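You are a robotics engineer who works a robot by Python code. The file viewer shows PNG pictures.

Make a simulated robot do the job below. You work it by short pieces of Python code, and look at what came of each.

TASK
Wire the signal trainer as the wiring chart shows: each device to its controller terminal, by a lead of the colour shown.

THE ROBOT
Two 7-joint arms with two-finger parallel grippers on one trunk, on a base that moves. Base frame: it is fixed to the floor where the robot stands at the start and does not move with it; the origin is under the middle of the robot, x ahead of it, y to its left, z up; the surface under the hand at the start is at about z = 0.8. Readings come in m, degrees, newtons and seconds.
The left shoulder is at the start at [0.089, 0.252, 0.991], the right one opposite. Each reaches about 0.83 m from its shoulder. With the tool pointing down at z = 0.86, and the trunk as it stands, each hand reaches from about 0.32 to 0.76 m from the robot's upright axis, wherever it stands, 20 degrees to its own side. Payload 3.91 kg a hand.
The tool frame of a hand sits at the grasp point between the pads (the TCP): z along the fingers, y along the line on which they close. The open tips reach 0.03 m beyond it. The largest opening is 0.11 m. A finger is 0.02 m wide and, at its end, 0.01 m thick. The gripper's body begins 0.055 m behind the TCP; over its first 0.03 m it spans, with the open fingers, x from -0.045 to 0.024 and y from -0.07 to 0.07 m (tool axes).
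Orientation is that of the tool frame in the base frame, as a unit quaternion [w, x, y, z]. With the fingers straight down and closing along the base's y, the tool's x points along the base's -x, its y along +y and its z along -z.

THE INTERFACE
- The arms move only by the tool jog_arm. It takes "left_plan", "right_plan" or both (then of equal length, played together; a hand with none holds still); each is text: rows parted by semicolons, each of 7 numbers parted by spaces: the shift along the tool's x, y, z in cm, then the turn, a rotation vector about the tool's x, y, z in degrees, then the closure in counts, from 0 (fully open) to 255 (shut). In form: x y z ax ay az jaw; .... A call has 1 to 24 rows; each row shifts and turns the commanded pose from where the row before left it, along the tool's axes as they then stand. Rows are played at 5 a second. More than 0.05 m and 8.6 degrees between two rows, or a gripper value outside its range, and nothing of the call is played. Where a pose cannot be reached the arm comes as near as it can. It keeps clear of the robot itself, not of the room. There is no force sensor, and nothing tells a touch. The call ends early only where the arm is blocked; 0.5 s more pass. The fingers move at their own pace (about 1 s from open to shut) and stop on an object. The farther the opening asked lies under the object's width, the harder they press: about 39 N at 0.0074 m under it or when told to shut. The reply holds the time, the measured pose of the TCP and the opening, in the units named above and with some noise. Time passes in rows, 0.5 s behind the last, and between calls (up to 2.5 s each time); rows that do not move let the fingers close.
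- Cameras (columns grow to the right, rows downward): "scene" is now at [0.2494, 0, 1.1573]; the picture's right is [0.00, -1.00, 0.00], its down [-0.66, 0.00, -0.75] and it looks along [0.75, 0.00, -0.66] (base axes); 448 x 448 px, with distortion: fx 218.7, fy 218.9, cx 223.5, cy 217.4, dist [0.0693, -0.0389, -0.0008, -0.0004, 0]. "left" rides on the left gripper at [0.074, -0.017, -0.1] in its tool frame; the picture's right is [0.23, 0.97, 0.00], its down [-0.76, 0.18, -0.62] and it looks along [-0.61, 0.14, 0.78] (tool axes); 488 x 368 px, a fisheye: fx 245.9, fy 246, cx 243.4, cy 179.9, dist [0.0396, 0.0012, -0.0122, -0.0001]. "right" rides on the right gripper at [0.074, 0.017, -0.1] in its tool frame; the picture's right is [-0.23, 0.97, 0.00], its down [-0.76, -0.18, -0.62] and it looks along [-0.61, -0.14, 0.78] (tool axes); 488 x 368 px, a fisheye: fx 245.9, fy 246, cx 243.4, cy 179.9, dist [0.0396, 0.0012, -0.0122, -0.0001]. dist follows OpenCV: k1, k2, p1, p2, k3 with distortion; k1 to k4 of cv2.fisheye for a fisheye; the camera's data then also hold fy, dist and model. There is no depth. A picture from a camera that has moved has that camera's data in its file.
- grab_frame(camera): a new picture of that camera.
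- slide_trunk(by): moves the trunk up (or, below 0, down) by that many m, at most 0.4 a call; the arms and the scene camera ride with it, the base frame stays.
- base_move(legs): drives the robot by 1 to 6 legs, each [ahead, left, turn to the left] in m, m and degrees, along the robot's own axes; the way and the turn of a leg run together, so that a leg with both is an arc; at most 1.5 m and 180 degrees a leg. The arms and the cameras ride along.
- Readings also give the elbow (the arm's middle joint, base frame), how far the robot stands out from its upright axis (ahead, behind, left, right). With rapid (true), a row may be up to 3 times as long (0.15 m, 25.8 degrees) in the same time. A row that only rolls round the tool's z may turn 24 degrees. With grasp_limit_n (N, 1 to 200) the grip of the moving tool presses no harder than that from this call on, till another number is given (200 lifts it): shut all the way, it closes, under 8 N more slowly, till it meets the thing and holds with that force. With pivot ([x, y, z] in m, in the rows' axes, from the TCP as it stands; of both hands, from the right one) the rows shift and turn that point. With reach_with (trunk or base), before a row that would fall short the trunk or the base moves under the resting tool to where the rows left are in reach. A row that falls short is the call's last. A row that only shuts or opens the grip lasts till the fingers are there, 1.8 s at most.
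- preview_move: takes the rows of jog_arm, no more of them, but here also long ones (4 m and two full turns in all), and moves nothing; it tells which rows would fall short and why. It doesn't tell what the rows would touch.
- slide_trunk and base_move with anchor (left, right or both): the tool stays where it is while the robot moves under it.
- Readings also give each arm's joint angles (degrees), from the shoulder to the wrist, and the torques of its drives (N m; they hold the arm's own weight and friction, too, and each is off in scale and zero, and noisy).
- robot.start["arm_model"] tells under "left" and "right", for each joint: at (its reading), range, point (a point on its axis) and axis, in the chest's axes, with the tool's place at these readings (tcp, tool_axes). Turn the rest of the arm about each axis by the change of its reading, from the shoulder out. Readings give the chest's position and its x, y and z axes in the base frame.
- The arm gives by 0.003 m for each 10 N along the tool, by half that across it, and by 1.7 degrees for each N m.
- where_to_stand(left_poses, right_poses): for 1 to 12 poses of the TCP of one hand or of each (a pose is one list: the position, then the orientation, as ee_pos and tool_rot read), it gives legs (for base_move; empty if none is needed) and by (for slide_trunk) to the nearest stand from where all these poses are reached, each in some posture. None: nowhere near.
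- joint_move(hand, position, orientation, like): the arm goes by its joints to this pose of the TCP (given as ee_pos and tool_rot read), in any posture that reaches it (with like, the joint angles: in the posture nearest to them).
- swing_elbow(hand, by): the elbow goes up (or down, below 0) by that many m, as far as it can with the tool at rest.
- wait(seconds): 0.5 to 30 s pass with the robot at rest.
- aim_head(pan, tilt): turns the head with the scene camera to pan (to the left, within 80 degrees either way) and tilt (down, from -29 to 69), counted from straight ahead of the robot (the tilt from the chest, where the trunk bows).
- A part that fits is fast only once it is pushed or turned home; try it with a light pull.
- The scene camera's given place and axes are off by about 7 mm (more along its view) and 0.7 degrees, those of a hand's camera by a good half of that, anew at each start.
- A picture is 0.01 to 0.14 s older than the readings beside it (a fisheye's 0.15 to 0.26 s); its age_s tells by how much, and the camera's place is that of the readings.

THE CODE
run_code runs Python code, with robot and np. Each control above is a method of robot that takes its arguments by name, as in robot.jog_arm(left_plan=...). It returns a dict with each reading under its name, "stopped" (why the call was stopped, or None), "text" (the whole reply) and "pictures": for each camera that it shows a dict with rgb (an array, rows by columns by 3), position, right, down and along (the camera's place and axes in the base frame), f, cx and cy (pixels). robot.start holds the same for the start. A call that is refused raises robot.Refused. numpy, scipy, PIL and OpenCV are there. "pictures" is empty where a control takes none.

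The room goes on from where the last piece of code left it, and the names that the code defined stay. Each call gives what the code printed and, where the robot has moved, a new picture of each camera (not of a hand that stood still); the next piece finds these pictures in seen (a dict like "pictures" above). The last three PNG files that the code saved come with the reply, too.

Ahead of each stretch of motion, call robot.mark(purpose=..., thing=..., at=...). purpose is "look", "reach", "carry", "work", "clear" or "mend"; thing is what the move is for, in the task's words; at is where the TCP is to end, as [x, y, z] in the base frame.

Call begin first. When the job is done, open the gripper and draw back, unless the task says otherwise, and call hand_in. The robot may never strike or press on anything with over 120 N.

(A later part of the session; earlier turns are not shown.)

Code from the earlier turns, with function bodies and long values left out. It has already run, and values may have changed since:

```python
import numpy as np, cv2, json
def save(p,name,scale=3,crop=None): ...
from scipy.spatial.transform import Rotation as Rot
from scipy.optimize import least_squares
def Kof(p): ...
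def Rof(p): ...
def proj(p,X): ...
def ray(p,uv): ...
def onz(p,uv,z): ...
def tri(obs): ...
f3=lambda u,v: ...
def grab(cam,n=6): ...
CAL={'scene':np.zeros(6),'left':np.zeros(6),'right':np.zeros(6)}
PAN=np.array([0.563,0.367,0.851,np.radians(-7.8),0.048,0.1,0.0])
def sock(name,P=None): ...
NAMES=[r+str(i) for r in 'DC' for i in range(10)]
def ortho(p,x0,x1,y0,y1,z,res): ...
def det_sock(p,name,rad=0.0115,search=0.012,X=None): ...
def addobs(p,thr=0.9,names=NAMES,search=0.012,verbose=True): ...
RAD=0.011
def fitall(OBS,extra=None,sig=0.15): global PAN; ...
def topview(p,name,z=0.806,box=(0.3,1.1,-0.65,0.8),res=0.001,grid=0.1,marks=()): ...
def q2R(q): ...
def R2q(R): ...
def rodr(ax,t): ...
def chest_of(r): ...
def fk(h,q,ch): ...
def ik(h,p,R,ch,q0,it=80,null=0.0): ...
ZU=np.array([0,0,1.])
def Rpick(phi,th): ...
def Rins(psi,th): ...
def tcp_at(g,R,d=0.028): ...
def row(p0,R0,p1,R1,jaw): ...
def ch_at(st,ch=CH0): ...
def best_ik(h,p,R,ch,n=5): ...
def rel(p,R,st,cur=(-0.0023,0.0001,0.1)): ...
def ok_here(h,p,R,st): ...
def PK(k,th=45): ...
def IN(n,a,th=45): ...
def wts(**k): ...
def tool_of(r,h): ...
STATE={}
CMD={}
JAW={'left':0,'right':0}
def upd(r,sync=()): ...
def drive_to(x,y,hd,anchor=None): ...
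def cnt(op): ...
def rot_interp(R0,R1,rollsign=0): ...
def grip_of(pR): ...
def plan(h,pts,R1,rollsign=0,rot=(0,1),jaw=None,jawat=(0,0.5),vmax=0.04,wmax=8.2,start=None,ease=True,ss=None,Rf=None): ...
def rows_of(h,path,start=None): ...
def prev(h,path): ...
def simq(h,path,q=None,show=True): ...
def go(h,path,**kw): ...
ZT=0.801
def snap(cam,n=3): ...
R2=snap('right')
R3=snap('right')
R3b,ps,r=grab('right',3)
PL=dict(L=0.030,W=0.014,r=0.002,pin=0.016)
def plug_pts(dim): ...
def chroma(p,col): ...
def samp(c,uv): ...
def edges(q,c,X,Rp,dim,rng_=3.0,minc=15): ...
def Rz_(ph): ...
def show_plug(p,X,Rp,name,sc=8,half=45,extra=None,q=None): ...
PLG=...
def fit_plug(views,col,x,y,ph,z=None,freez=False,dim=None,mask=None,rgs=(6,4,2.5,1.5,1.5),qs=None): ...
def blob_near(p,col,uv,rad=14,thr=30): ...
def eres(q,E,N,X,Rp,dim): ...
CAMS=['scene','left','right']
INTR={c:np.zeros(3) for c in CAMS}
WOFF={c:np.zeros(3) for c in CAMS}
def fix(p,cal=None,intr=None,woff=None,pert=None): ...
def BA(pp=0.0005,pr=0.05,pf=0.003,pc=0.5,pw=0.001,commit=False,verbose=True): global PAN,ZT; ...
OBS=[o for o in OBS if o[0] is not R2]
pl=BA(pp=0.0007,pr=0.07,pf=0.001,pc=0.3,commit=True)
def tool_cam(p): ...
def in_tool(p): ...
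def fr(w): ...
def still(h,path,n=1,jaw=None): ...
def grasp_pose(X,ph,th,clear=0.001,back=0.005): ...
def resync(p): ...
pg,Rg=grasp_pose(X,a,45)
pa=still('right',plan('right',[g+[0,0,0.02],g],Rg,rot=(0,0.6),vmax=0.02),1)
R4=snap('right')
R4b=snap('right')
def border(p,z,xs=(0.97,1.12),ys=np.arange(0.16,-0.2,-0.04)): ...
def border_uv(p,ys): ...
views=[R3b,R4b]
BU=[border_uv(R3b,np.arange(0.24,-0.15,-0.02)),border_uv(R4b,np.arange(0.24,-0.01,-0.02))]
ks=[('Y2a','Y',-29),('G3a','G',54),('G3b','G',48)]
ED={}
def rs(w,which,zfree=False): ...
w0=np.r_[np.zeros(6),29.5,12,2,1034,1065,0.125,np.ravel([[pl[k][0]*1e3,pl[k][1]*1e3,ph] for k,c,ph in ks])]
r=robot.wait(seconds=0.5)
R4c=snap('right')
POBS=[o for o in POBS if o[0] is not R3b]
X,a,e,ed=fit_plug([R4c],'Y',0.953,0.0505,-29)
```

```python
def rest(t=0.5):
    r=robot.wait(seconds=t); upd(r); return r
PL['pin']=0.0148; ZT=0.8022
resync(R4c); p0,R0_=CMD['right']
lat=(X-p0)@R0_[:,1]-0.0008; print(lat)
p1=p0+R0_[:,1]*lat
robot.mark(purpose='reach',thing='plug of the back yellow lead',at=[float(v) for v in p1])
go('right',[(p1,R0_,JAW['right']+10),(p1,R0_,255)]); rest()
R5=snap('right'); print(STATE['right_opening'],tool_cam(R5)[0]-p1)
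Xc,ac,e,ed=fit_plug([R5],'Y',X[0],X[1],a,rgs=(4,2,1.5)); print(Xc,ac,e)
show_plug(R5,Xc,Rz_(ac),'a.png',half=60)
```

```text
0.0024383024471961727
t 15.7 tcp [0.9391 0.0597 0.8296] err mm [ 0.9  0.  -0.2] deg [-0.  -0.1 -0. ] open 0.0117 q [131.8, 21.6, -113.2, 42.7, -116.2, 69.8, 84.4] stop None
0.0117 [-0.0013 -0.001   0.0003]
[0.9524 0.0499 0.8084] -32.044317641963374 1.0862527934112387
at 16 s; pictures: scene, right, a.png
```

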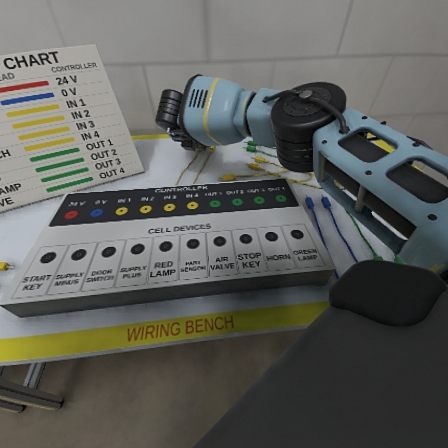

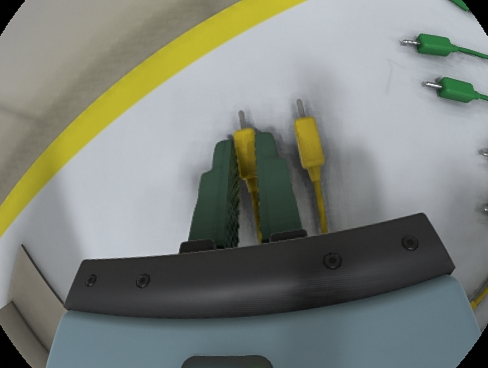

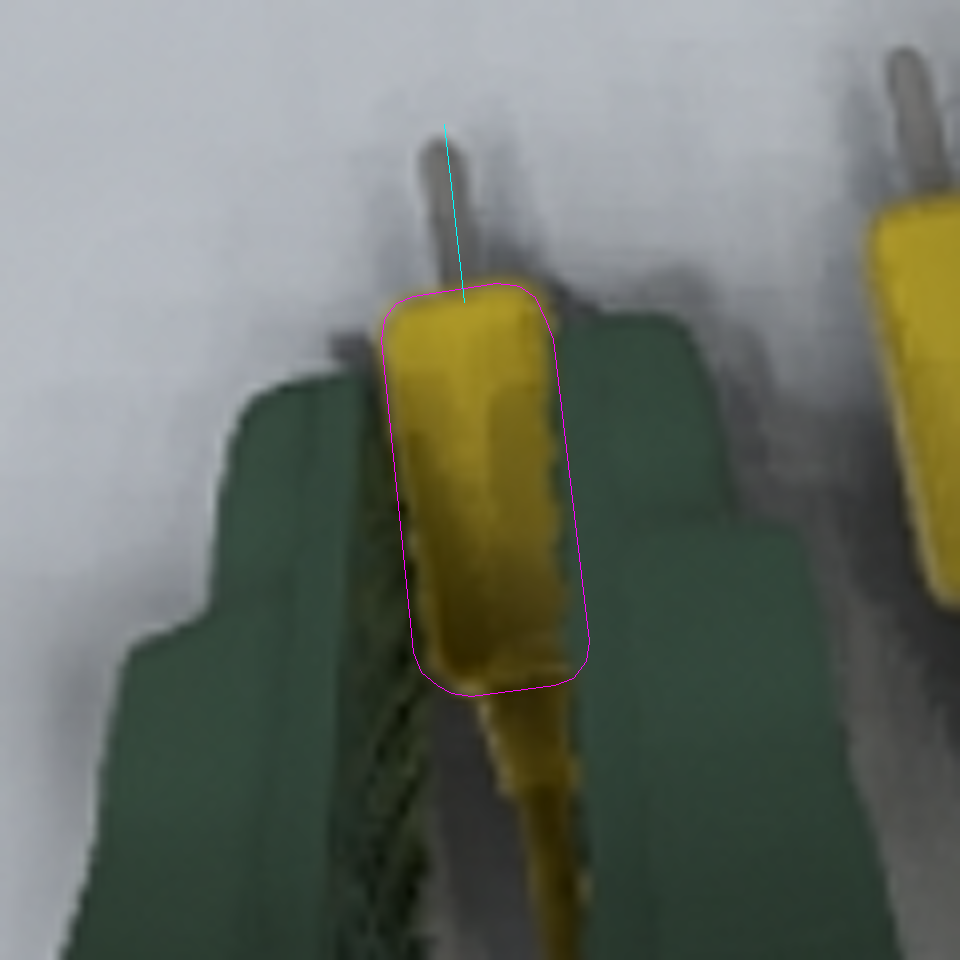

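```python
print('cam reading moved',R5['position']-R4c['position'],np.degrees(Rot.from_matrix(Rof(R5)@Rof(R4c).T).as_rotvec()),'cmd',R0_[:,1]*lat)
for k,col,ph in(('Y2b','Y',-29),('G3a','G',54),('G3b','G',48)):
    print(k,[fit_plug([v],col,*pl[k][:2],ph,freez=True,rgs=(7,5,3,2,1.5))[0] for v in(R4c,R5)])
for p in(R4c,R5):
    pf,Rf,_,_=fk('right',np.array(p['r']['right_joint angles']),chest_of(p['r'])); print('fk',pf,'tcp',p['r']['right_ee_pos'],'cam',tool_cam(p)[0])
def Rp_tool(th,yaw=0):
    t=np.radians(th); a=np.array([np.sin(t),0,np.cos(t)]); up=np.array([np.cos(t),0,-np.sin(t)])
    return np.stack([a,np.cross(up,a),up],1)@Rz_(yaw)
def fit_hand(p,col,th,c0,prior=(0.3,1.0),verbose=True):
    """plug in the tool frame: along, across, up offsets (mm) from c0; uses the edges not next to the camera-side finger"""
    q=in_tool(p); c=chroma(p,col); Rp=Rp_tool(th); v=np.zeros(4); sg=1 if p['cam']=='right' else -1
    pose=lambda w:(c0+Rp@w[:3]/1e3,Rp_tool(th,w[3]))
    for rg in(5,3,2,1.5):
        Xp,Rq=pose(v); E,N=edges(q,c,Xp,Rq,PL,rg,minc=12)
        u0,u1=proj(q,np.array([Xp-Rq[:,0]*0.015,Xp+Rq[:,0]*0.015])); ax=(u1-u0)/np.linalg.norm(u1-u0); t=(E-u0)@ax/np.linalg.norm(u1-u0); lt=np.array([-ax[1],ax[0]])*sg
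        side=(E-u0)@lt
        k=((side<0)|(t>0.88))&~((t<0.12)&(side>-4)); E,N=E[k],N[k]
        s=least_squares(lambda w:np.r_[eres(q,E,N,*pose(w),PL)/0.6,w[2]/prior[0],w[3]/prior[1]],v,loss='soft_l1',f_scale=0.7); v=s.x
    if verbose: print('in hand: along, across, up, yaw',v.round(2),'n',len(E),'rms',np.sqrt(np.mean((s.fun[:-2]*0.6)**2)).round(2))
    return pose(v)
pt,Rt=tool_cam(R4c); c0=Rt.T@(np.array([0.9531,0.0505,0.8085])-pt); c0[1]=0.0008; print(c0)
H5=fit_hand(R5,'Y',45,c0); print(H5[0]); fit_hand(R5,'Y',45,c0,prior=(10,10))
show_plug(R5,*H5,'a.png',half=45,q=in_tool(R5))
def ins_pose(name,psi,H,gap):
    """tool pose with the pin tip gap above the socket mouth"""
    c,Rp=H; th=np.degrees(np.arctan2(Rp[0,0],Rp[2,0])); R=Rins(psi,th); a=R@Rp[:,0]; ax=np.cross(a,-ZU); R=Rot.from_rotvec(ax).as_matrix()@R
    tip=c+Rp[:,0]*(PL['L']/2+PL['pin']); return sock(name)+ZU*gap-R@tip,R
pi_,Ri=ins_pose('C2',42,H5,0.025); g0=grip_of(CMD['right']); g1=grip_of((pi_,Ri))
pa=plan('right',[g0+[-0.01,0.005,0.05],[0.83,0.10,0.96],[0.71,0.22,0.97],g1],Ri,rollsign=-1,rot=(0.1,0.92))
print(rot_interp(CMD['right'][1],Ri,-1)[1],g1); prev('right',pa); simq('right',pa)
```

```text
cam reading moved [-0.0028 -0.003   0.0002] [-0.063  -0.1364 -0.0337] cmd [-0.0012 -0.0021 -0.    ]
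Y2b [array([0.9347, 0.0175, 0.8091]), array([0.9341, 0.0169, 0.8081])]
G3a [array([ 0.9308, -0.1125,  0.8087]), array([ 0.9299, -0.113 ,  0.8089])]
G3b [array([ 0.896 , -0.0966,  0.8091]), array([ 0.8951, -0.097 ,  0.8092])]
fk [0.9412 0.0634 0.8296] tcp [0.9401, 0.0627, 0.8302] cam [0.9394 0.0618 0.8298]
fk [0.94   0.0598 0.8303] tcp [0.9391, 0.0597, 0.8295] cam [0.9369 0.0586 0.8301]
[-0.0026  0.0008  0.0274]
in hand: along, across, up, yaw [ 0.01  0.22 -0.01 -1.34] n 93 rms 0.19
[-0.0026  0.0006  0.0275]
in hand: along, across, up, yaw [ 0.19  0.3  -0.48 -1.54] n 94 rms 0.19
-234.32364591046704 [0.6506 0.2604 0.9036]
preview 33 rows: every row is in reach
   5 [ 140.   31. -102.   62. -118.   80.   51.] 0.0 elbow [ 0.58 -0.12  1.05]
   11 [ 143.   39.  -94.   82. -116.   86.    8.] 0.0 elbow [ 0.57 -0.17  1.07]
   17 [ 142.   42.  -88.   94. -114.   86.  -33.] 0.0 elbow [ 0.57 -0.18  1.06]
   23 [ 140.   39.  -84.  101. -112.   83.  -73.] 0.0 elbow [ 0.57 -0.16  1.06]
   29 [ 138.   38.  -83.  109. -115.   77. -113.] 0.0 elbow [ 0.57 -0.16  1.05]
   32 [ 133.   36.  -86.  115. -122.   75. -115.] 0.0 elbow [ 0.58 -0.14  1.03]
at 16 s; pictures: scene, a.png
```

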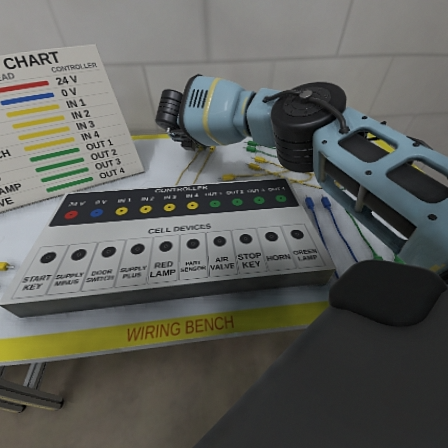

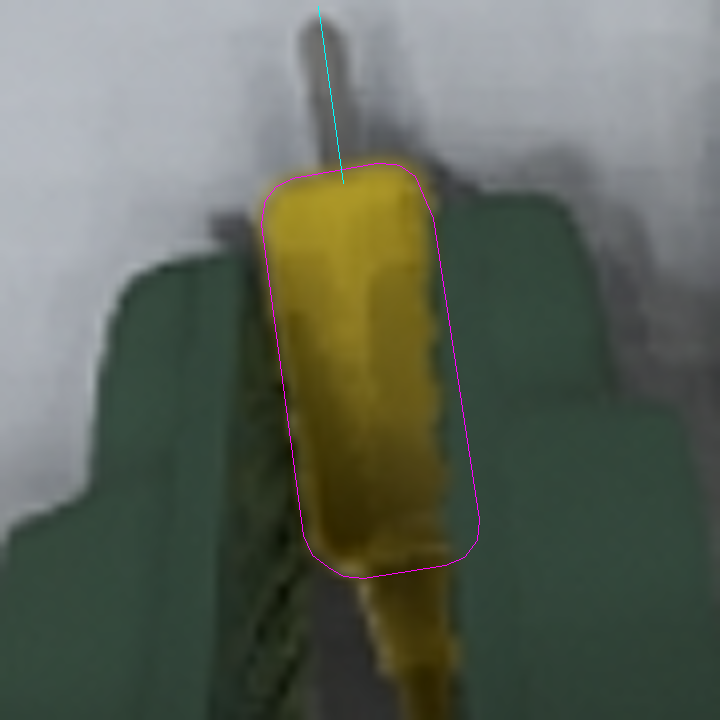

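```python
robot.mark(purpose='carry',thing='yellow lead plug to IN 1',at=[float(v) for v in pi_])
go('right',pa[:22]); rest()
R6=snap('right'); S6=snap('scene'); L6=snap('left'); print(STATE['stands out'])
save(R6,'a.png',3); save(S6,'b.png',3)
```

```text
t 21.0 tcp [0.7357 0.1695 0.9915] err mm [-1.2  0.7  1.7] deg [ 0.1 -0.3 -0. ] open 0.0117 q [153.7, 38.8, -102.1, 98.6, -105.0, 74.8, -56.2] stop None
[0.682, 0.321, 0.457, 0.509]
at 21 s; pictures: scene, right, a.png, b.png
```

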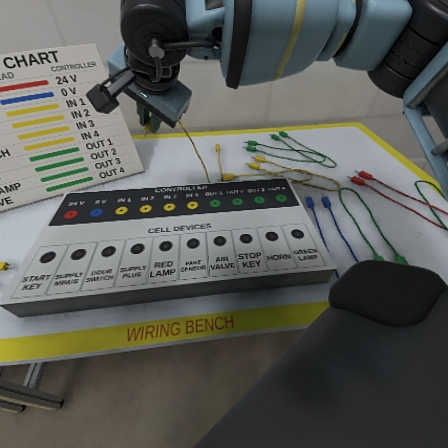

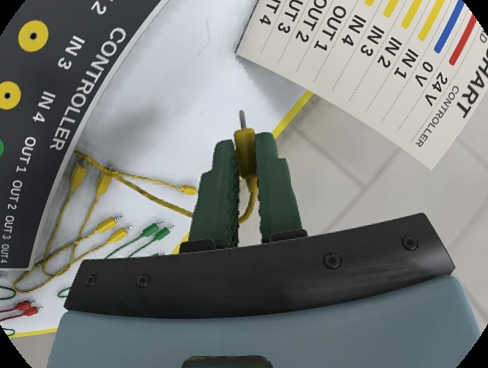

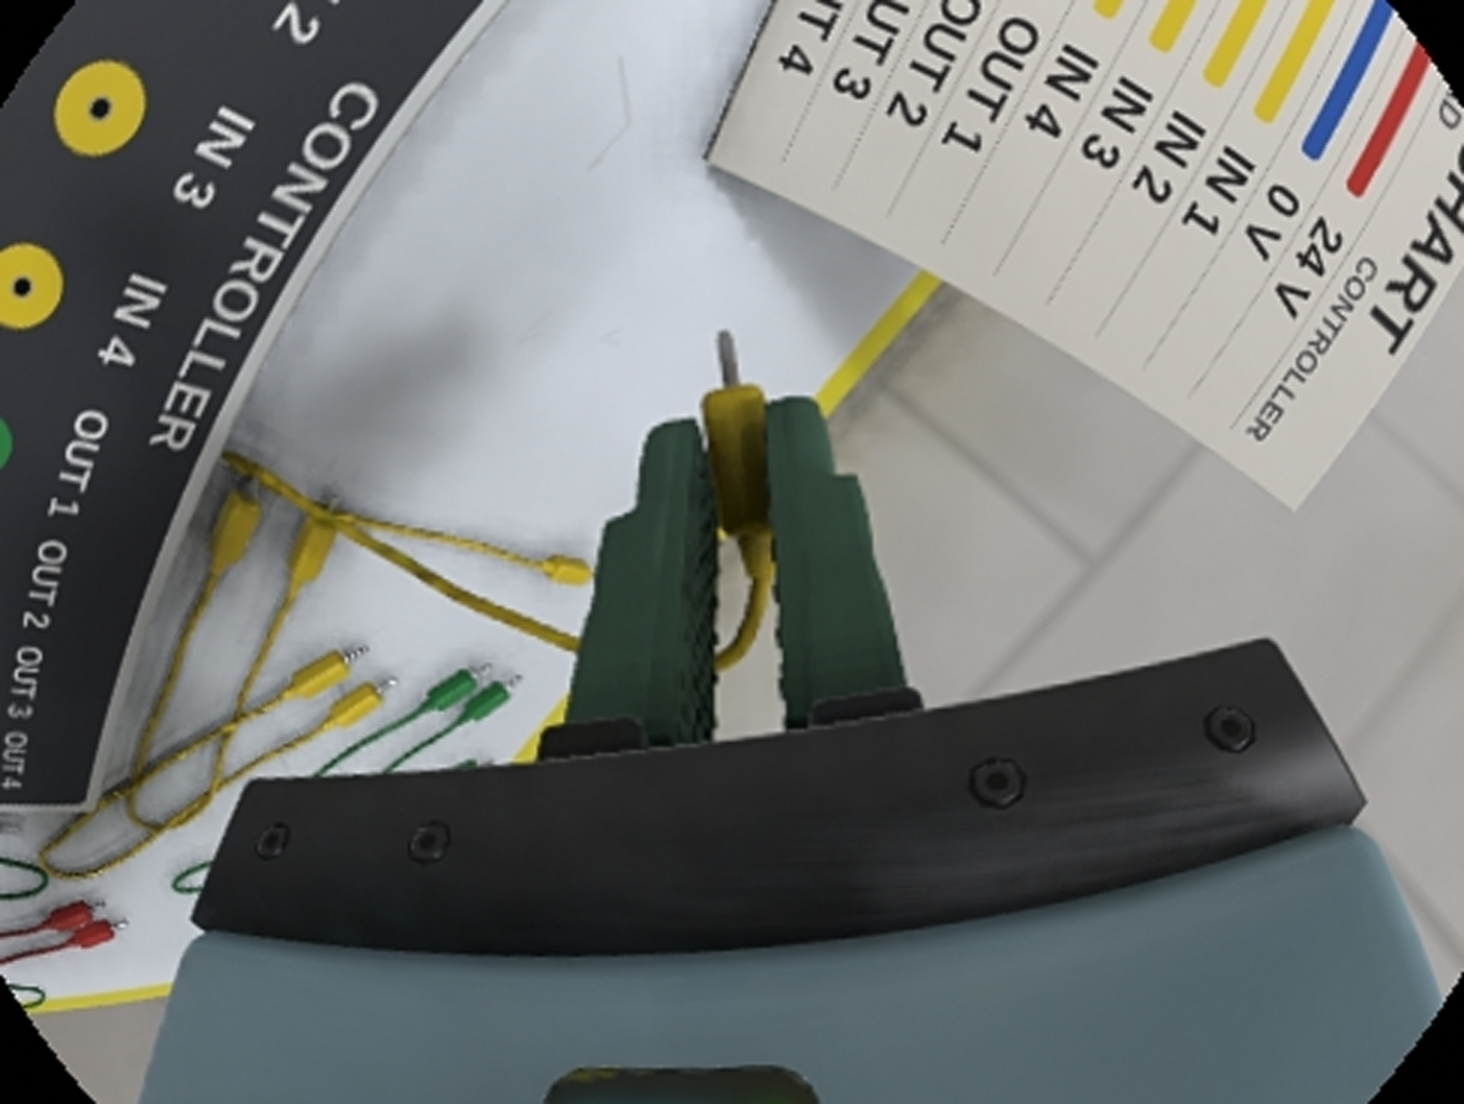

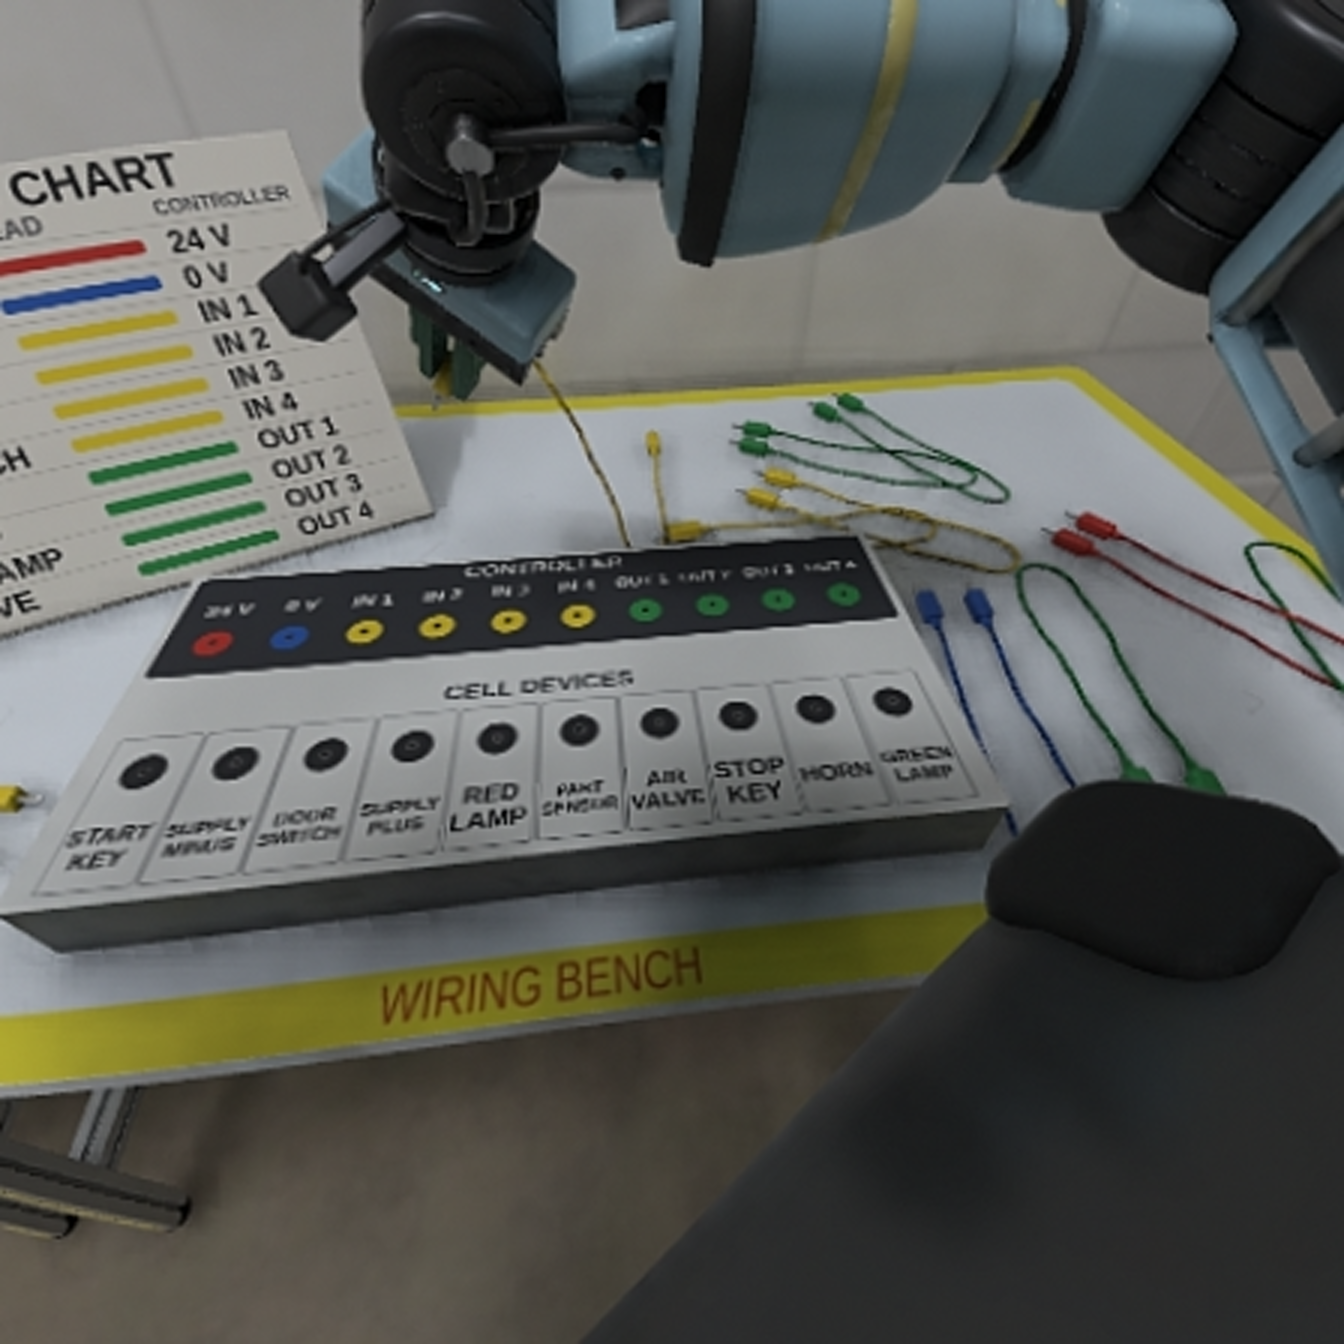

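```python
go('right',pa[22:]); rest()
R7=snap('right'); S7=snap('scene'); L7=snap('left')
H7=fit_hand(R7,'Y',45,c0,prior=(0.3,0.3)); fit_hand(R7,'Y',45,c0,prior=(10,0.3)); fit_hand(R5,'Y',45,c0,prior=(10,0.3))
o6=addobs(R6,0.93); o7=addobs(R7,0.9)
save(R7,'a.png',3); save(S7,'b.png',3); save(L7,'c.png',4,(0,0,280,250))
```

```text
t 24.0 tcp [0.6381 0.2509 0.9224] err mm [ 2.6  3.4 -1. ] deg [-0.3  0.2  0.2] open 0.0117 q [146.9, 34.8, -102.8, 114.2, -117.7, 64.0, -108.7] stop None
in hand: along, across, up, yaw [ 0.15 -0.09  0.05 -0.81] n 93 rms 0.25
in hand: along, across, up, yaw [-0.09 -0.21  0.82 -0.6 ] n 94 rms 0.25
in hand: along, across, up, yaw [ 0.    0.21  0.09 -1.17] n 93 rms 0.19
right C4 0.997 [-0.2 -1.7] | 
right D0 0.986 [-1.6  1.2] | right D1 0.987 [-1.7  0.9] | right C0 0.962 [-0.9  0.8] | right C1 0.976 [-1.1  0.5] | right C2 0.982 [-1.5  0.3] | right C3 0.993 [-1.5  0. ] | right C4 0.996 [-1.6 -0.2] |
at 25 s; pictures: scene, right, a.png, b.png, c.png
```

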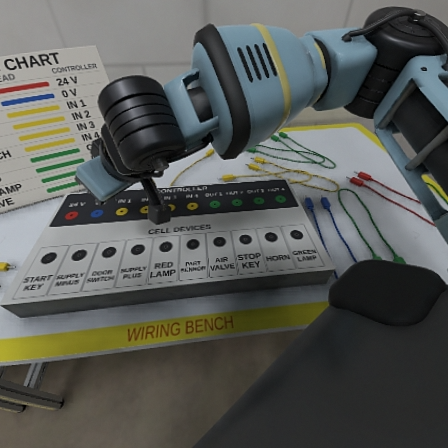

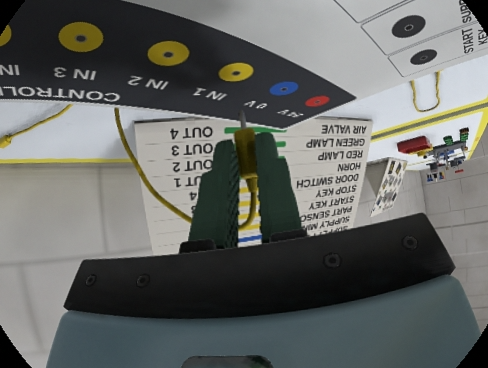

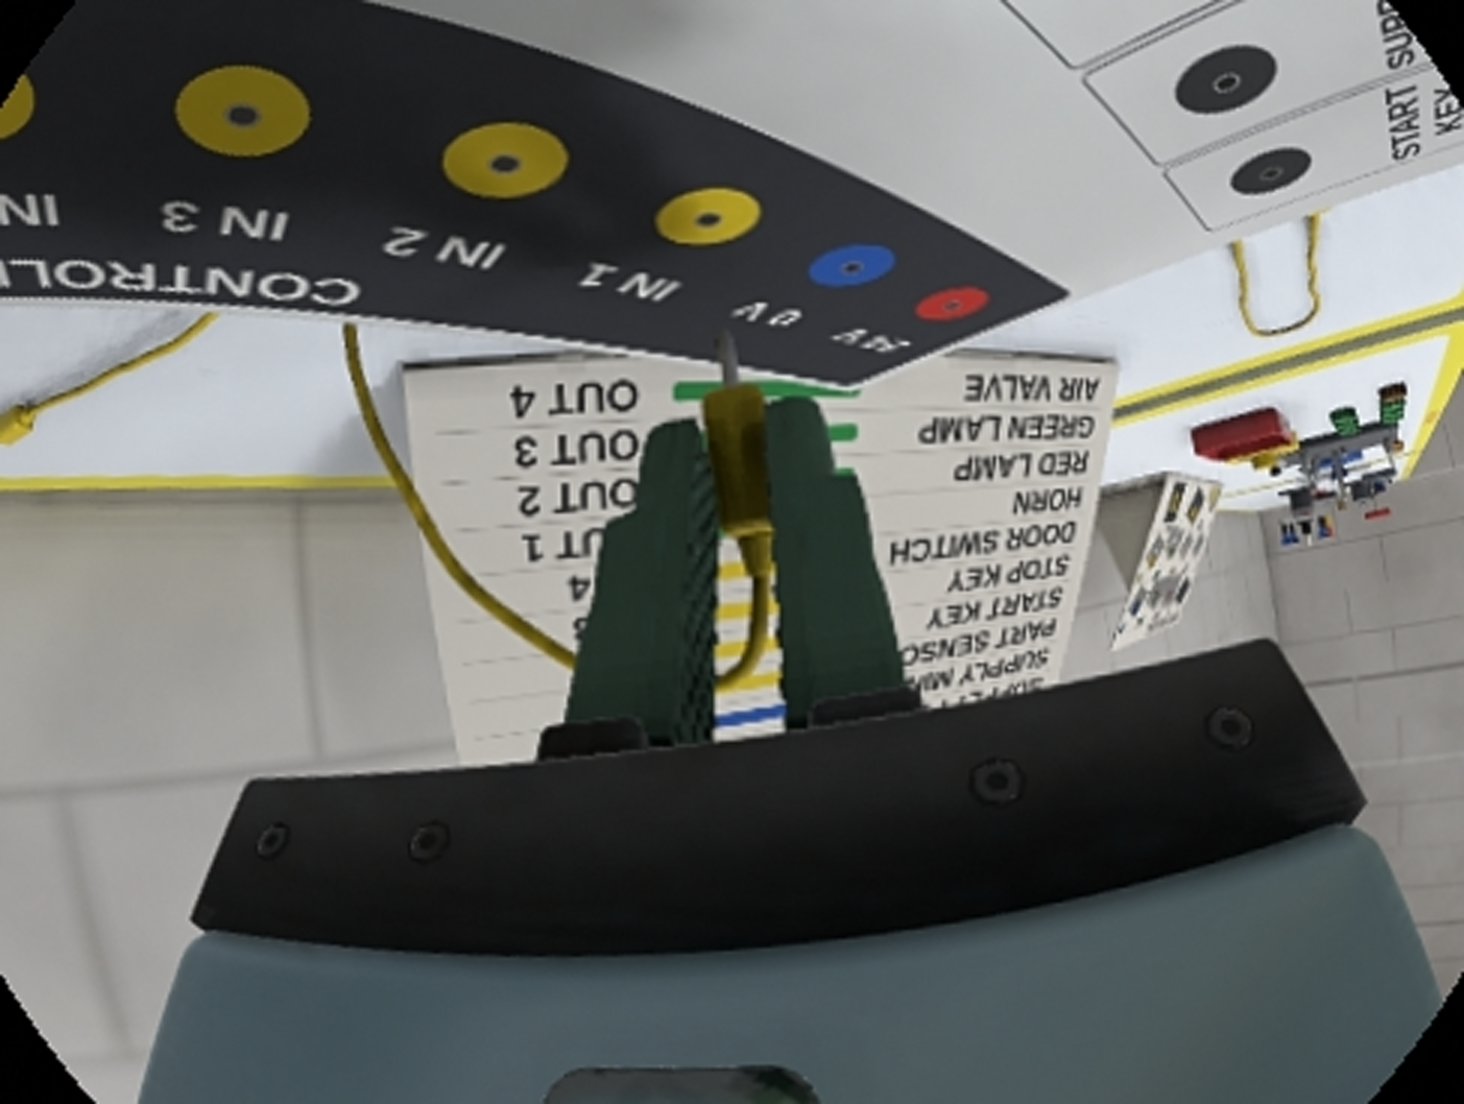

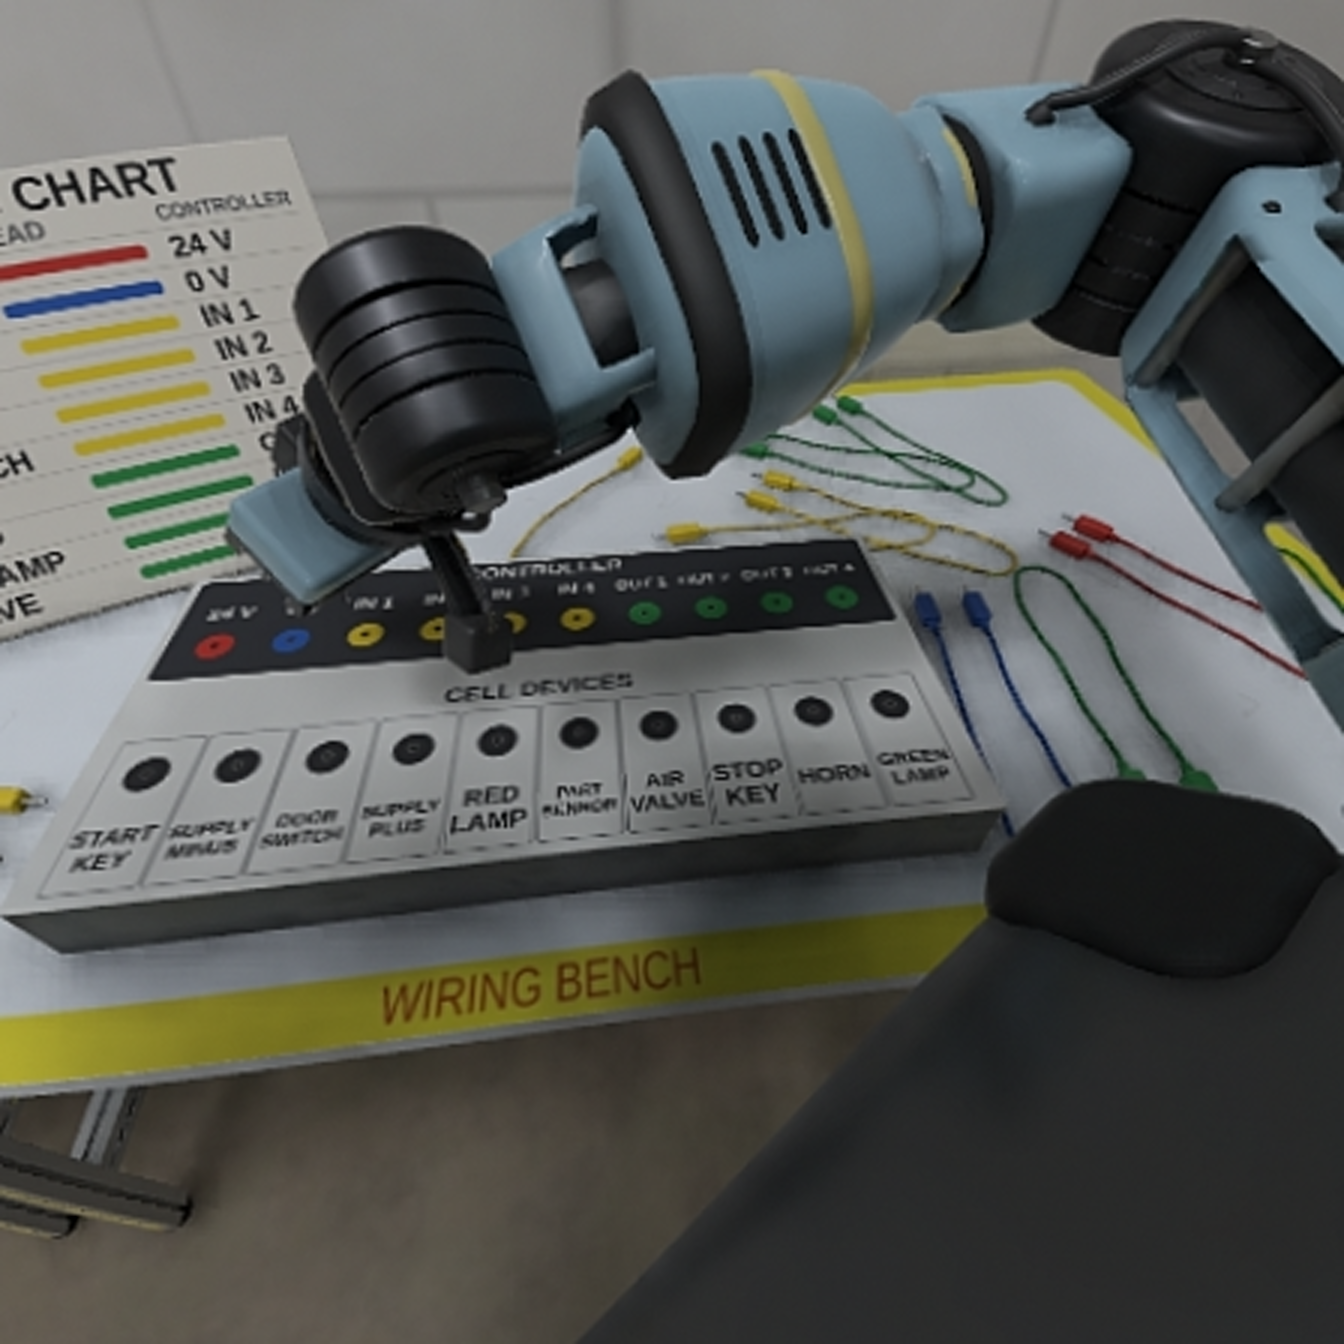

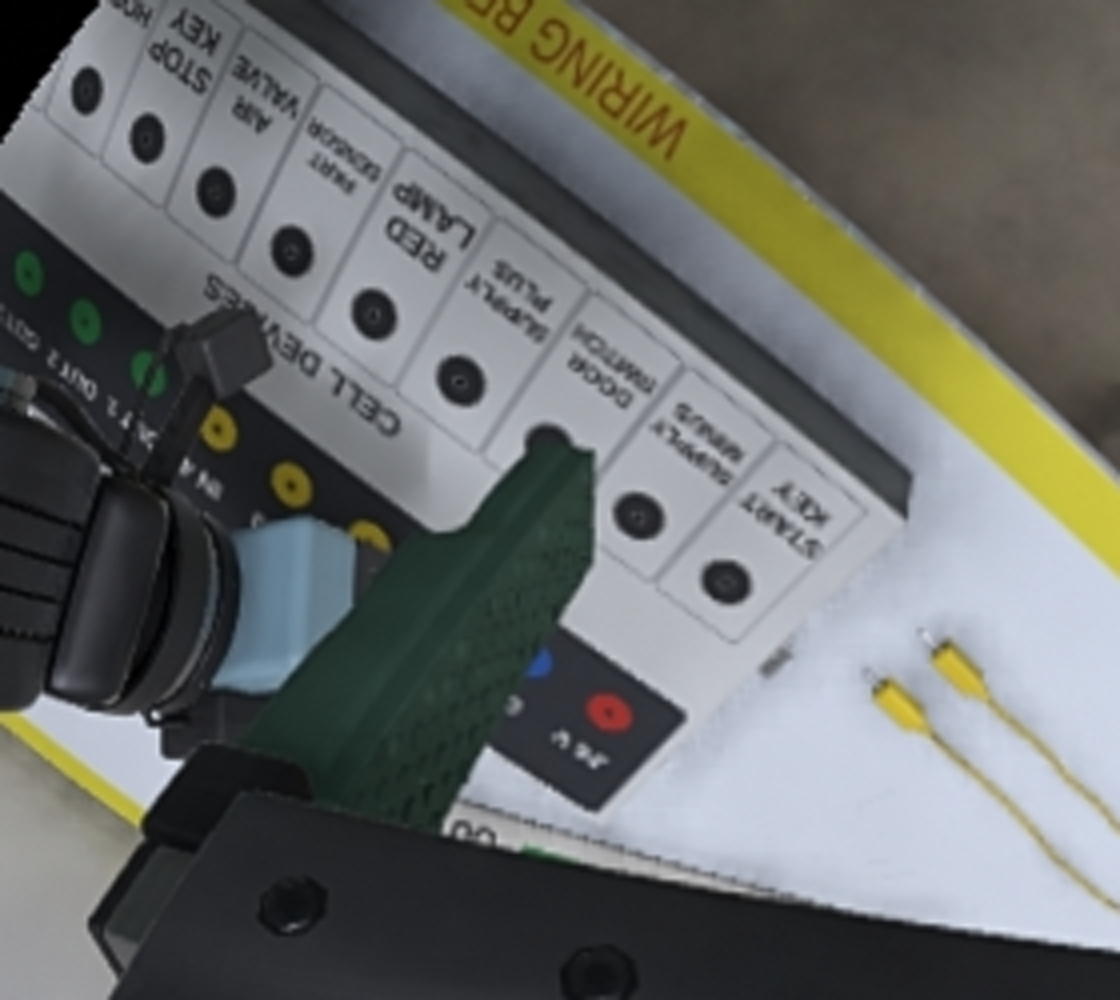

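```python
R2['loose']=True; R3b['loose']=True
def pnp(p,names=NAMES,thr=0.93,pp=0.002,pr=0.25,verbose=True,obs=None):
    pert=np.zeros(6)
    for it in range(2):
        q=fix(p,pert=pert); ob=[]
        for n in names:
            u0=proj(q,sock(n))[0]; H,Wd=p['rgb'].shape[:2]
            if not(4<u0[0]<Wd-4 and 4<u0[1]<H-4) or (sock(n)-q['position'])@q['along']<0.02: continue
            uv,s,W=det_sock(q,n,RAD,0.009 if it==0 else 0.003)
            if s>thr: ob.append((n,uv,s))
        if not ob: print('no sockets'); return q,[]
        f=lambda e:np.r_[(proj(fix(p,pert=e/1e3),np.array([sock(o[0]) for o in ob]))-np.array([o[1] for o in ob])).ravel()/0.1,e[:3]/1e3/pp,e[3:]/1e3/np.radians(pr)]
        s=least_squares(f,pert*1e3,loss='soft_l1',f_scale=2); pert=s.x/1e3
    if verbose: print('pnp',p['cam'],[o[0] for o in ob],'shift',(pert[:3]*1e3).round(1),'turn',np.degrees(pert[3:]).round(2),'rms px',np.sqrt(np.mean((s.fun[:-6]*0.1)**2)).round(2))
    return fix(p,pert=pert),ob
q7,ob=pnp(R7); OBS+=[(R7,n,uv) for n,uv,s in ob]
q2,ob=pnp(R2,pr=1.0); OBS+=[(R2,n,uv) for n,uv,s in ob]
q6,ob=pnp(R6,thr=0.9); OBS+=[(R6,n,uv) for n,uv,s in ob]
def addp(p,q,keys,pos=None):
    for k in keys:
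        col,_,_,ph=PLG[k]; x,y=pos[k][:2]
        X,a,e,ed=fit_plug([p],col,x,y,PH.get(k,ph),freez=True,z=0.8085,rgs=(4,3,2,1.5),qs=[q]); print('  ',k,X,round(a,1),round(e,2),len(ed[0][0]))
        if e<0.3 and len(ed[0][0])>25: POBS.append([p,k,proj(q,X)[0],ed[0],a])
PH={'Y2a':-28.8,'Y2b':-28.8,'G3a':54.3,'G3b':47.5,'G4a':19,'G4b':18,'Y4a':40,'Y4b':49,'Y3a':88.7,'Y3b':84.4,'Ba':-13,'Bb':-14,'G1a':165,'G1b':164,'G2a':161,'G2b':156,'Ra':24,'Rb':26}
pl['Y3b']=np.array([0.736,0.018,0.808])
pos={k:v-[0.003,0.0005,0] if k[:2] in('Y2','G3','G4','Y4') else v for k,v in pl.items()}
print('R2'); addp(R2,q2,['Y2a','Y2b','G3b','G4a','G4b','Y4a','Y4b','Y3a','Y3b','Ba','Bb','G1a','G1b'],pos)
print('R3'); addp(R3b,fix(R3b),['Y2a','G3a','G3b','G4a','G4b','Y4b'],pl)
print('R4'); addp(R4c,fix(R4c),['G3a','G3b'],pos)
print('R6'); addp(R6,q6,['G3a','G3b','Y4a','Y4b','Y3a','Y3b'],pos)
import inspect
```

```text
pnp right ['D0', 'D1', 'C0', 'C1', 'C2', 'C3', 'C4'] shift [ 2.1 -0.1 -0.5] turn [-0.02 -0.01  0.14] rms px 0.06
pnp right ['D8', 'D9', 'C7', 'C8', 'C9'] shift [-1.8  0.4  1. ] turn [-0.05  0.49  0.92] rms px 0.03
pnp right ['C4'] shift [ 0.2  1.3 -0.3] turn [ 0.07 -0.01  0.  ] rms px 0.0
R2
   Y2a [0.9917 0.0458 0.7743] -29.3 0.13 36
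   Y2b [0.9648 0.0113 0.7809] -29.5 0.1 36
   G3b [ 0.9193 -0.1114  0.7836] 46.1 0.14 40
   G4a [ 1.0021 -0.2439  0.7585] 22.7 0.13 30
   G4b [ 1.0185 -0.2854  0.7572] 19.7 0.16 29
   Y4a [ 0.8101 -0.081   0.7955] 41.9 0.15 47
   Y4b [ 0.8403 -0.1094  0.7973] 49.2 0.14 44
   Y3a [0.7823 0.0049 0.7877] 87.0 0.14 50
   Y3b [0.7416 0.0134 0.7884] 83.9 0.13 53
   Ba [ 0.6257 -0.1644  0.7895] -12.4 0.13 46
   Bb [ 0.6168 -0.2056  0.7868] -13.5 0.17 45
   G1a [ 0.4368 -0.2005  0.7945] 165.0 0.16 47
   G1b [ 0.4239 -0.2447  0.7879] 164.9 0.13 43
R3
   Y2a [0.9571 0.0513 0.8053] -29.1 0.11 96
   G3a [ 0.9347 -0.1164  0.803 ] 54.1 0.51 83
   G3b [ 0.899  -0.1005  0.8028] 47.6 0.53 86
   G4a [ 0.9535 -0.2043  0.8039] 21.8 0.16 75
   G4b [ 0.9677 -0.2429  0.8019] 20.7 0.12 70
   Y4b [ 0.8333 -0.1059  0.8034] 49.3 0.54 79
R4
   G3a [ 0.9308 -0.1125  0.8087] 54.3 0.14 97
   G3b [ 0.896  -0.0966  0.8091] 47.5 0.14 100
R6
   G3a [ 0.9566 -0.138   0.7912] 57.6 0.15 38
   G3b [ 0.9125 -0.114   0.7963] 50.1 0.14 46
   Y4a [ 0.8058 -0.0803  0.8048] 42.1 0.15 56
   Y4b [ 0.8384 -0.1119  0.8031] 49.8 0.17 51
   Y3a [0.7666 0.0213 0.8179] 86.7 0.37 55
   Y3b [0.7343 0.0169 0.8071] 84.5 0.48 69
at 25 s; pictures: none, as the robot has not moved
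```

```python
def BA(pp=0.0008,pr=0.1,pf=0.001,pc=0.3,pw=0.001,commit=False,verbose=True):
    global PAN,ZT
    pics={}
    for p,n,uv in OBS: pics.setdefault(id(p),[p,[],[],[],[]]); pics[id(p)][1].append(n); pics[id(p)][2].append(uv)
    for p,k,uv,_,_ in POBS: pics.setdefault(id(p),[p,[],[],[],[]]); pics[id(p)][3].append(k); pics[id(p)][4].append(uv)
    pics=list(pics.values()); keys=sorted({o[1] for o in POBS}); k0={}
    for p,k,uv,_,_ in POBS: k0[k]=onz(fix(p),uv,ZT+0.006)[0][:2]
    pri={'scene':np.array([.005,.005,.008]+[np.radians(.6)]*3),'left':np.array([.003,.003,.004]+[np.radians(.35)]*3)}; pri['right']=pri['left']
    def un(v):
        P=np.r_[v[:4],0.047,0.1,0]; i=5; cal={};it={};wo={}
        for c in CAMS: cal[c]=v[i:i+6]; it[c]=v[i+6:i+9]; wo[c]=v[i+9:i+12]; i+=12
        pl={k:np.r_[v[i+2*j:i+2*j+2],v[4]] for j,k in enumerate(keys)}; i+=2*len(keys)
        return P,cal,it,wo,pl,v[i:].reshape(-1,6)
    def res(v,det=False):
        P,cal,it,wo,pl,pe=un(v); r=[]; d=[]; SK={n:sock(n,P) for n in NAMES}
        for (p,ns,uvs,ks,kuv),e in zip(pics,pe):
            q=fix(p,cal,it,wo,e); a=b=np.zeros(1)
            if ns: a=(proj(q,np.array([SK[n] for n in ns]))-np.array(uvs)).ravel(); r.append(a/0.07)
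            if ks: b=(proj(q,np.array([pl[k] for k in ks]))-np.array(kuv)).ravel(); r.append(b/0.18)
            r.append(e/np.r_[[pp]*3,[np.radians(pr)]*3]/(10 if p.get('loose') else 1)); d.append((p['cam'],np.sqrt(np.mean(a**2)).round(2),np.sqrt(np.mean(b**2)).round(2),np.round(e[:3]*1e3,1),np.round(np.degrees(e[3:]),2)))
        for c in CAMS: r+= [cal[c]/pri[c],it[c]/[pf,pc/1000,pc/1000],wo[c]/pw]
        return d if det else np.concatenate(r)
    v0=np.concatenate([PAN[:4],[ZT+0.006]]+[np.r_[CAL[c],INTR[c],WOFF[c]] for c in CAMS]+[k0[k] for k in keys]+[np.zeros(6*len(pics))])
    s=least_squares(lambda w:res(w/1e3),v0*1e3,loss='soft_l1',f_scale=2,max_nfev=15); v=s.x/1e3; C=np.linalg.inv(s.jac.T@s.jac); sd=np.sqrt(np.diag(C))
    P,cal,it,wo,pl,pe=un(v); print('cost',round(s.cost,1),'PAN',P[:3],np.degrees(P[3]).round(2),'plug z',v[4].round(4),'sd',sd[:5].round(2),'sd diff',np.sqrt(C[2,2]+C[4,4]-2*C[2,4]).round(2))
    for i,c in enumerate(CAMS): print(' ',c,(cal[c][:3]*1e3).round(1),np.degrees(cal[c][3:]).round(2),'intr',(it[c]*1e3).round(2),'woff',(wo[c]*1e3).round(1),'sd',sd[5+12*i:8+12*i].round(1))
    if verbose:
        for d in res(v,True): print('   ',*d)
    if commit:
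        PAN=P; ZT=v[4]-PL['W']/2; CAL.update(cal); INTR.update(it); WOFF.update(wo)
    return pl,{id(pc_[0]):e for pc_,e in zip(pics,pe)}
pl,PE=BA(commit=True)
q4=fix(R4c,pert=PE[id(R4c)])
for k,col in(('Y2a','Y'),('Y2b','Y'),('G3a','G'),('G3b','G')):
    E,N=[o[3] for o in POBS if o[0] is R4c and o[1]==k][0]
    s=least_squares(lambda w:eres(q4,E,N,np.r_[w[:2]/1e3,pl[k][2]],Rz_(w[2]),dict(L=w[3]/1e3,W=w[4]/1e3,r=w[5]/1e3)),[pl[k][0]*1e3,pl[k][1]*1e3,PH[k],30,12,2.5],loss='soft_l1',f_scale=0.3); print(k,s.x.round(2))
qt=in_tool(R4c); c0=qt['position']+Rof(qt)@Rof(q4).T@(pl['Y2a']-q4['position']); print('c0',c0,'cam in tool',qt['position'],'cam above plug',q4['position'][2]-pl['Y2a'][2])
s=least_squares(fr,[0,0,30,10,0]); print('x0,y0,ztip,halfwidth,extra',s.x.round(1))
```

```text
cost 818.8 PAN [0.564  0.3676 0.8511] -7.21 plug z 0.8078 sd [1.06 0.9  1.39 1.46 1.53] sd diff 0.52
  scene [-1.9 -5.5 -7. ] [ 0.16 -0.33  0.3 ] intr [-0.49 -0.35 -0.13] woff [0.4 0.4 0.2] sd [1.2 1.4 1.5]
  left [2.5 1.5 4.2] [-0.17 -0.53  0.12] intr [-0.08  0.2   0.02] woff [ 0.3 -0.2 -0.1] sd [1.3 1.4 1.7]
  right [-1.2 -4.2  2.6] [-0.23 -0.01 -0.18] intr [ 0.28  0.11 -0.08] woff [0.1 0.2 0.3] sd [0.7 0.8 1. ]
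    scene 0.04 0.0 [-0.1 -0.   0. ] [-0.  0.  0.]
    scene 0.04 0.0 [ 0.1 -0.1 -0.1] [-0.    0.   -0.01]
    left 0.05 0.97 [ 0.6  0.  -0.4] [ 0.01 -0.01 -0.01]
    right 0.04 0.92 [ 0.2 -0.5 -0.3] [-0.01 -0.   -0.02]
    scene 0.03 0.0 [0.  0.1 0. ] [ 0. -0.  0.]
    left 0.05 0.0 [-0.5 -0.1  0.3] [-0.01  0.01  0.  ]
    right 0.05 1.09 [-0.1  0.8 -0.2] [ 0.03  0.   -0.01]
    scene 0.03 0.0 [ 0.1  0.1 -0. ] [-0. -0.  0.]
    right 0.19 0.0 [ 1.1  0.1 -0.1] [-0.02 -0.01  0.01]
    right 0.72 1.15 [-1.3 -0.4  0.5] [-0.01  0.03  0.02]
    right 0.02 0.46 [ 0.2  0.9 -0. ] [ 0.   -0.   -0.01]
    right 0.0 4.08 [ 1.4 -0.3  0.7] [-0.01 -0.01  0.01]
    right 0.0 0.46 [-1.  -0.2 -0.1] [-0.    0.01 -0.01]
Y2a [956.58  50.65 -28.71  29.62  12.47   2.8 ]
Y2b [938.1   17.17 -28.83  29.88  12.66   3.16]
G3a [ 934.05 -114.38   54.25   30.36   13.07    3.9 ]
G3b [898.76 -98.7   47.46  30.19  12.92   3.63]
c0 [-0.0031  0.0021  0.0295] cam in tool [ 0.0759  0.0162 -0.0953] cam above plug 0.14423196534606064
x0,y0,ztip,halfwidth,extra [-0.   0.2 29.2  9.4  0.9]
at 25 s; pictures: none, as the robot has not moved
```

```python
_ls=least_squares
def gn(f,x0,loss=None,f_scale=2,max_nfev=None,it=8):
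    x=np.array(x0,float)
    for k in range(it):
        r=f(x); J=np.stack([(f(x+1e-3*e)-r)/1e-3 for e in np.eye(len(x))],1)
        w=np.ones_like(r) if k<2 else (1+(r/f_scale)**2)**-0.25
        x=x-np.linalg.lstsq(J*w[:,None],r*w,rcond=None)[0]
    class O: pass
    o=O(); o.x=x; o.fun=f(x); o.jac=J*w[:,None]; o.cost=float(np.sum(o.fun**2)/2); return o
least_squares=gn
try: pl,PE=BA(commit=True)
finally: least_squares=_ls
q4=fix(R4c,pert=PE[id(R4c)])
for k,col in(('Y2a','Y'),('Y2b','Y'),('G3a','G'),('G3b','G')):
    E,N=[o[3] for o in POBS if o[0] is R4c and o[1]==k][0]
    s=least_squares(lambda w:eres(q4,E,N,np.r_[w[:2]/1e3,pl[k][2]],Rz_(w[2]),dict(L=w[3]/1e3,W=w[4]/1e3,r=w[5]/1e3)),[pl[k][0]*1e3,pl[k][1]*1e3,PH[k],30,12,2.5],loss='soft_l1',f_scale=0.3); print(k,s.x.round(2))
qt=in_tool(R4c); c0=qt['position']+Rof(qt)@Rof(q4).T@(pl['Y2a']-q4['position']); print('c0',c0,'cam in tool',qt['position'],'cam above plug',q4['position'][2]-pl['Y2a'][2])
s=least_squares(fr,[0,0,30,10,0]); print('x0,y0,ztip,halfwidth,extra',s.x.round(1))
```

```text
cost 66.4 PAN [0.5633 0.3668 0.8505] -7.22 plug z 0.8076 sd [1.03 0.88 1.3  1.33 1.36] sd diff 0.32
  scene [-1.4 -4.8 -6.9] [ 0.16 -0.33  0.31] intr [-0.55 -0.35 -0.16] woff [0.1 0.1 0.2] sd [1.1 1.4 1.5]
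  left [1.9 0.4 4.1] [-0.18 -0.53  0.12] intr [-0.12 -0.01  0.07] woff [ 0.  -0.1 -0.1] sd [1.3 1.3 1.6]
  right [-2.2 -4.6  2.6] [-0.21  0.03 -0.15] intr [ 0.66  0.04 -0.01] woff [-0.1  0.1 -0. ] sd [0.6 0.7 0.9]
    scene 0.04 0.0 [-0.1 -0.1  0. ] [ 0.   -0.    0.02]
    scene 0.04 0.0 [0.1 0.  0.3] [ 0.    0.05 -0.02]
    left 0.04 0.08 [ 0.6 -0.1 -0.7] [ 0.   -0.07 -0.05]
    right 0.03 0.15 [ 0.  -0.6 -0.1] [-0.07 -0.05  0.01]
    scene 0.03 0.0 [ 0.   0.1 -0.1] [-0.01 -0.02 -0.  ]
    left 0.02 0.0 [-0.6  0.   0.6] [-0.04  0.03  0.02]
    right 0.04 0.09 [-0.5  1.2 -0.1] [-0.02 -0.01 -0.06]
    scene 0.03 0.0 [ 0.1  0.  -0.1] [-0.01 -0.02  0.01]
    right 0.06 0.0 [ 0.3 -0.2  0.2] [-0.03 -0.04  0.09]
    right 0.04 0.1 [-1.4 -0.   1.1] [-0.23  0.49  0.89]
    right 0.0 0.06 [-0.  -0.1 -0.3] [0.03 0.01 0.01]
    right 0.0 0.02 [ 0.1 -0.1  0.3] [-0.01 -0.01 -0.05]
    right 0.0 0.0 [-2.5 -0.7  0.7] [-0.1   0.15 -0.01]
Y2a [955.97  50.98 -28.79  29.56  12.45   2.8 ]
Y2b [937.49  17.6  -28.92  29.81  12.62   3.15]
G3a [ 933.25 -113.78   54.19   30.32   13.04    3.89]
G3b [898.05 -98.05  47.4   30.15  12.89   3.62]
c0 [-0.0022  0.0019  0.0297] cam in tool [ 0.0764  0.0154 -0.0951] cam above plug 0.14393307514205944
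x0,y0,ztip,halfwidth,extra [ 0.6 -0.4 29.6  9.4  0.9]
at 25 s; pictures: none, as the robot has not moved
```

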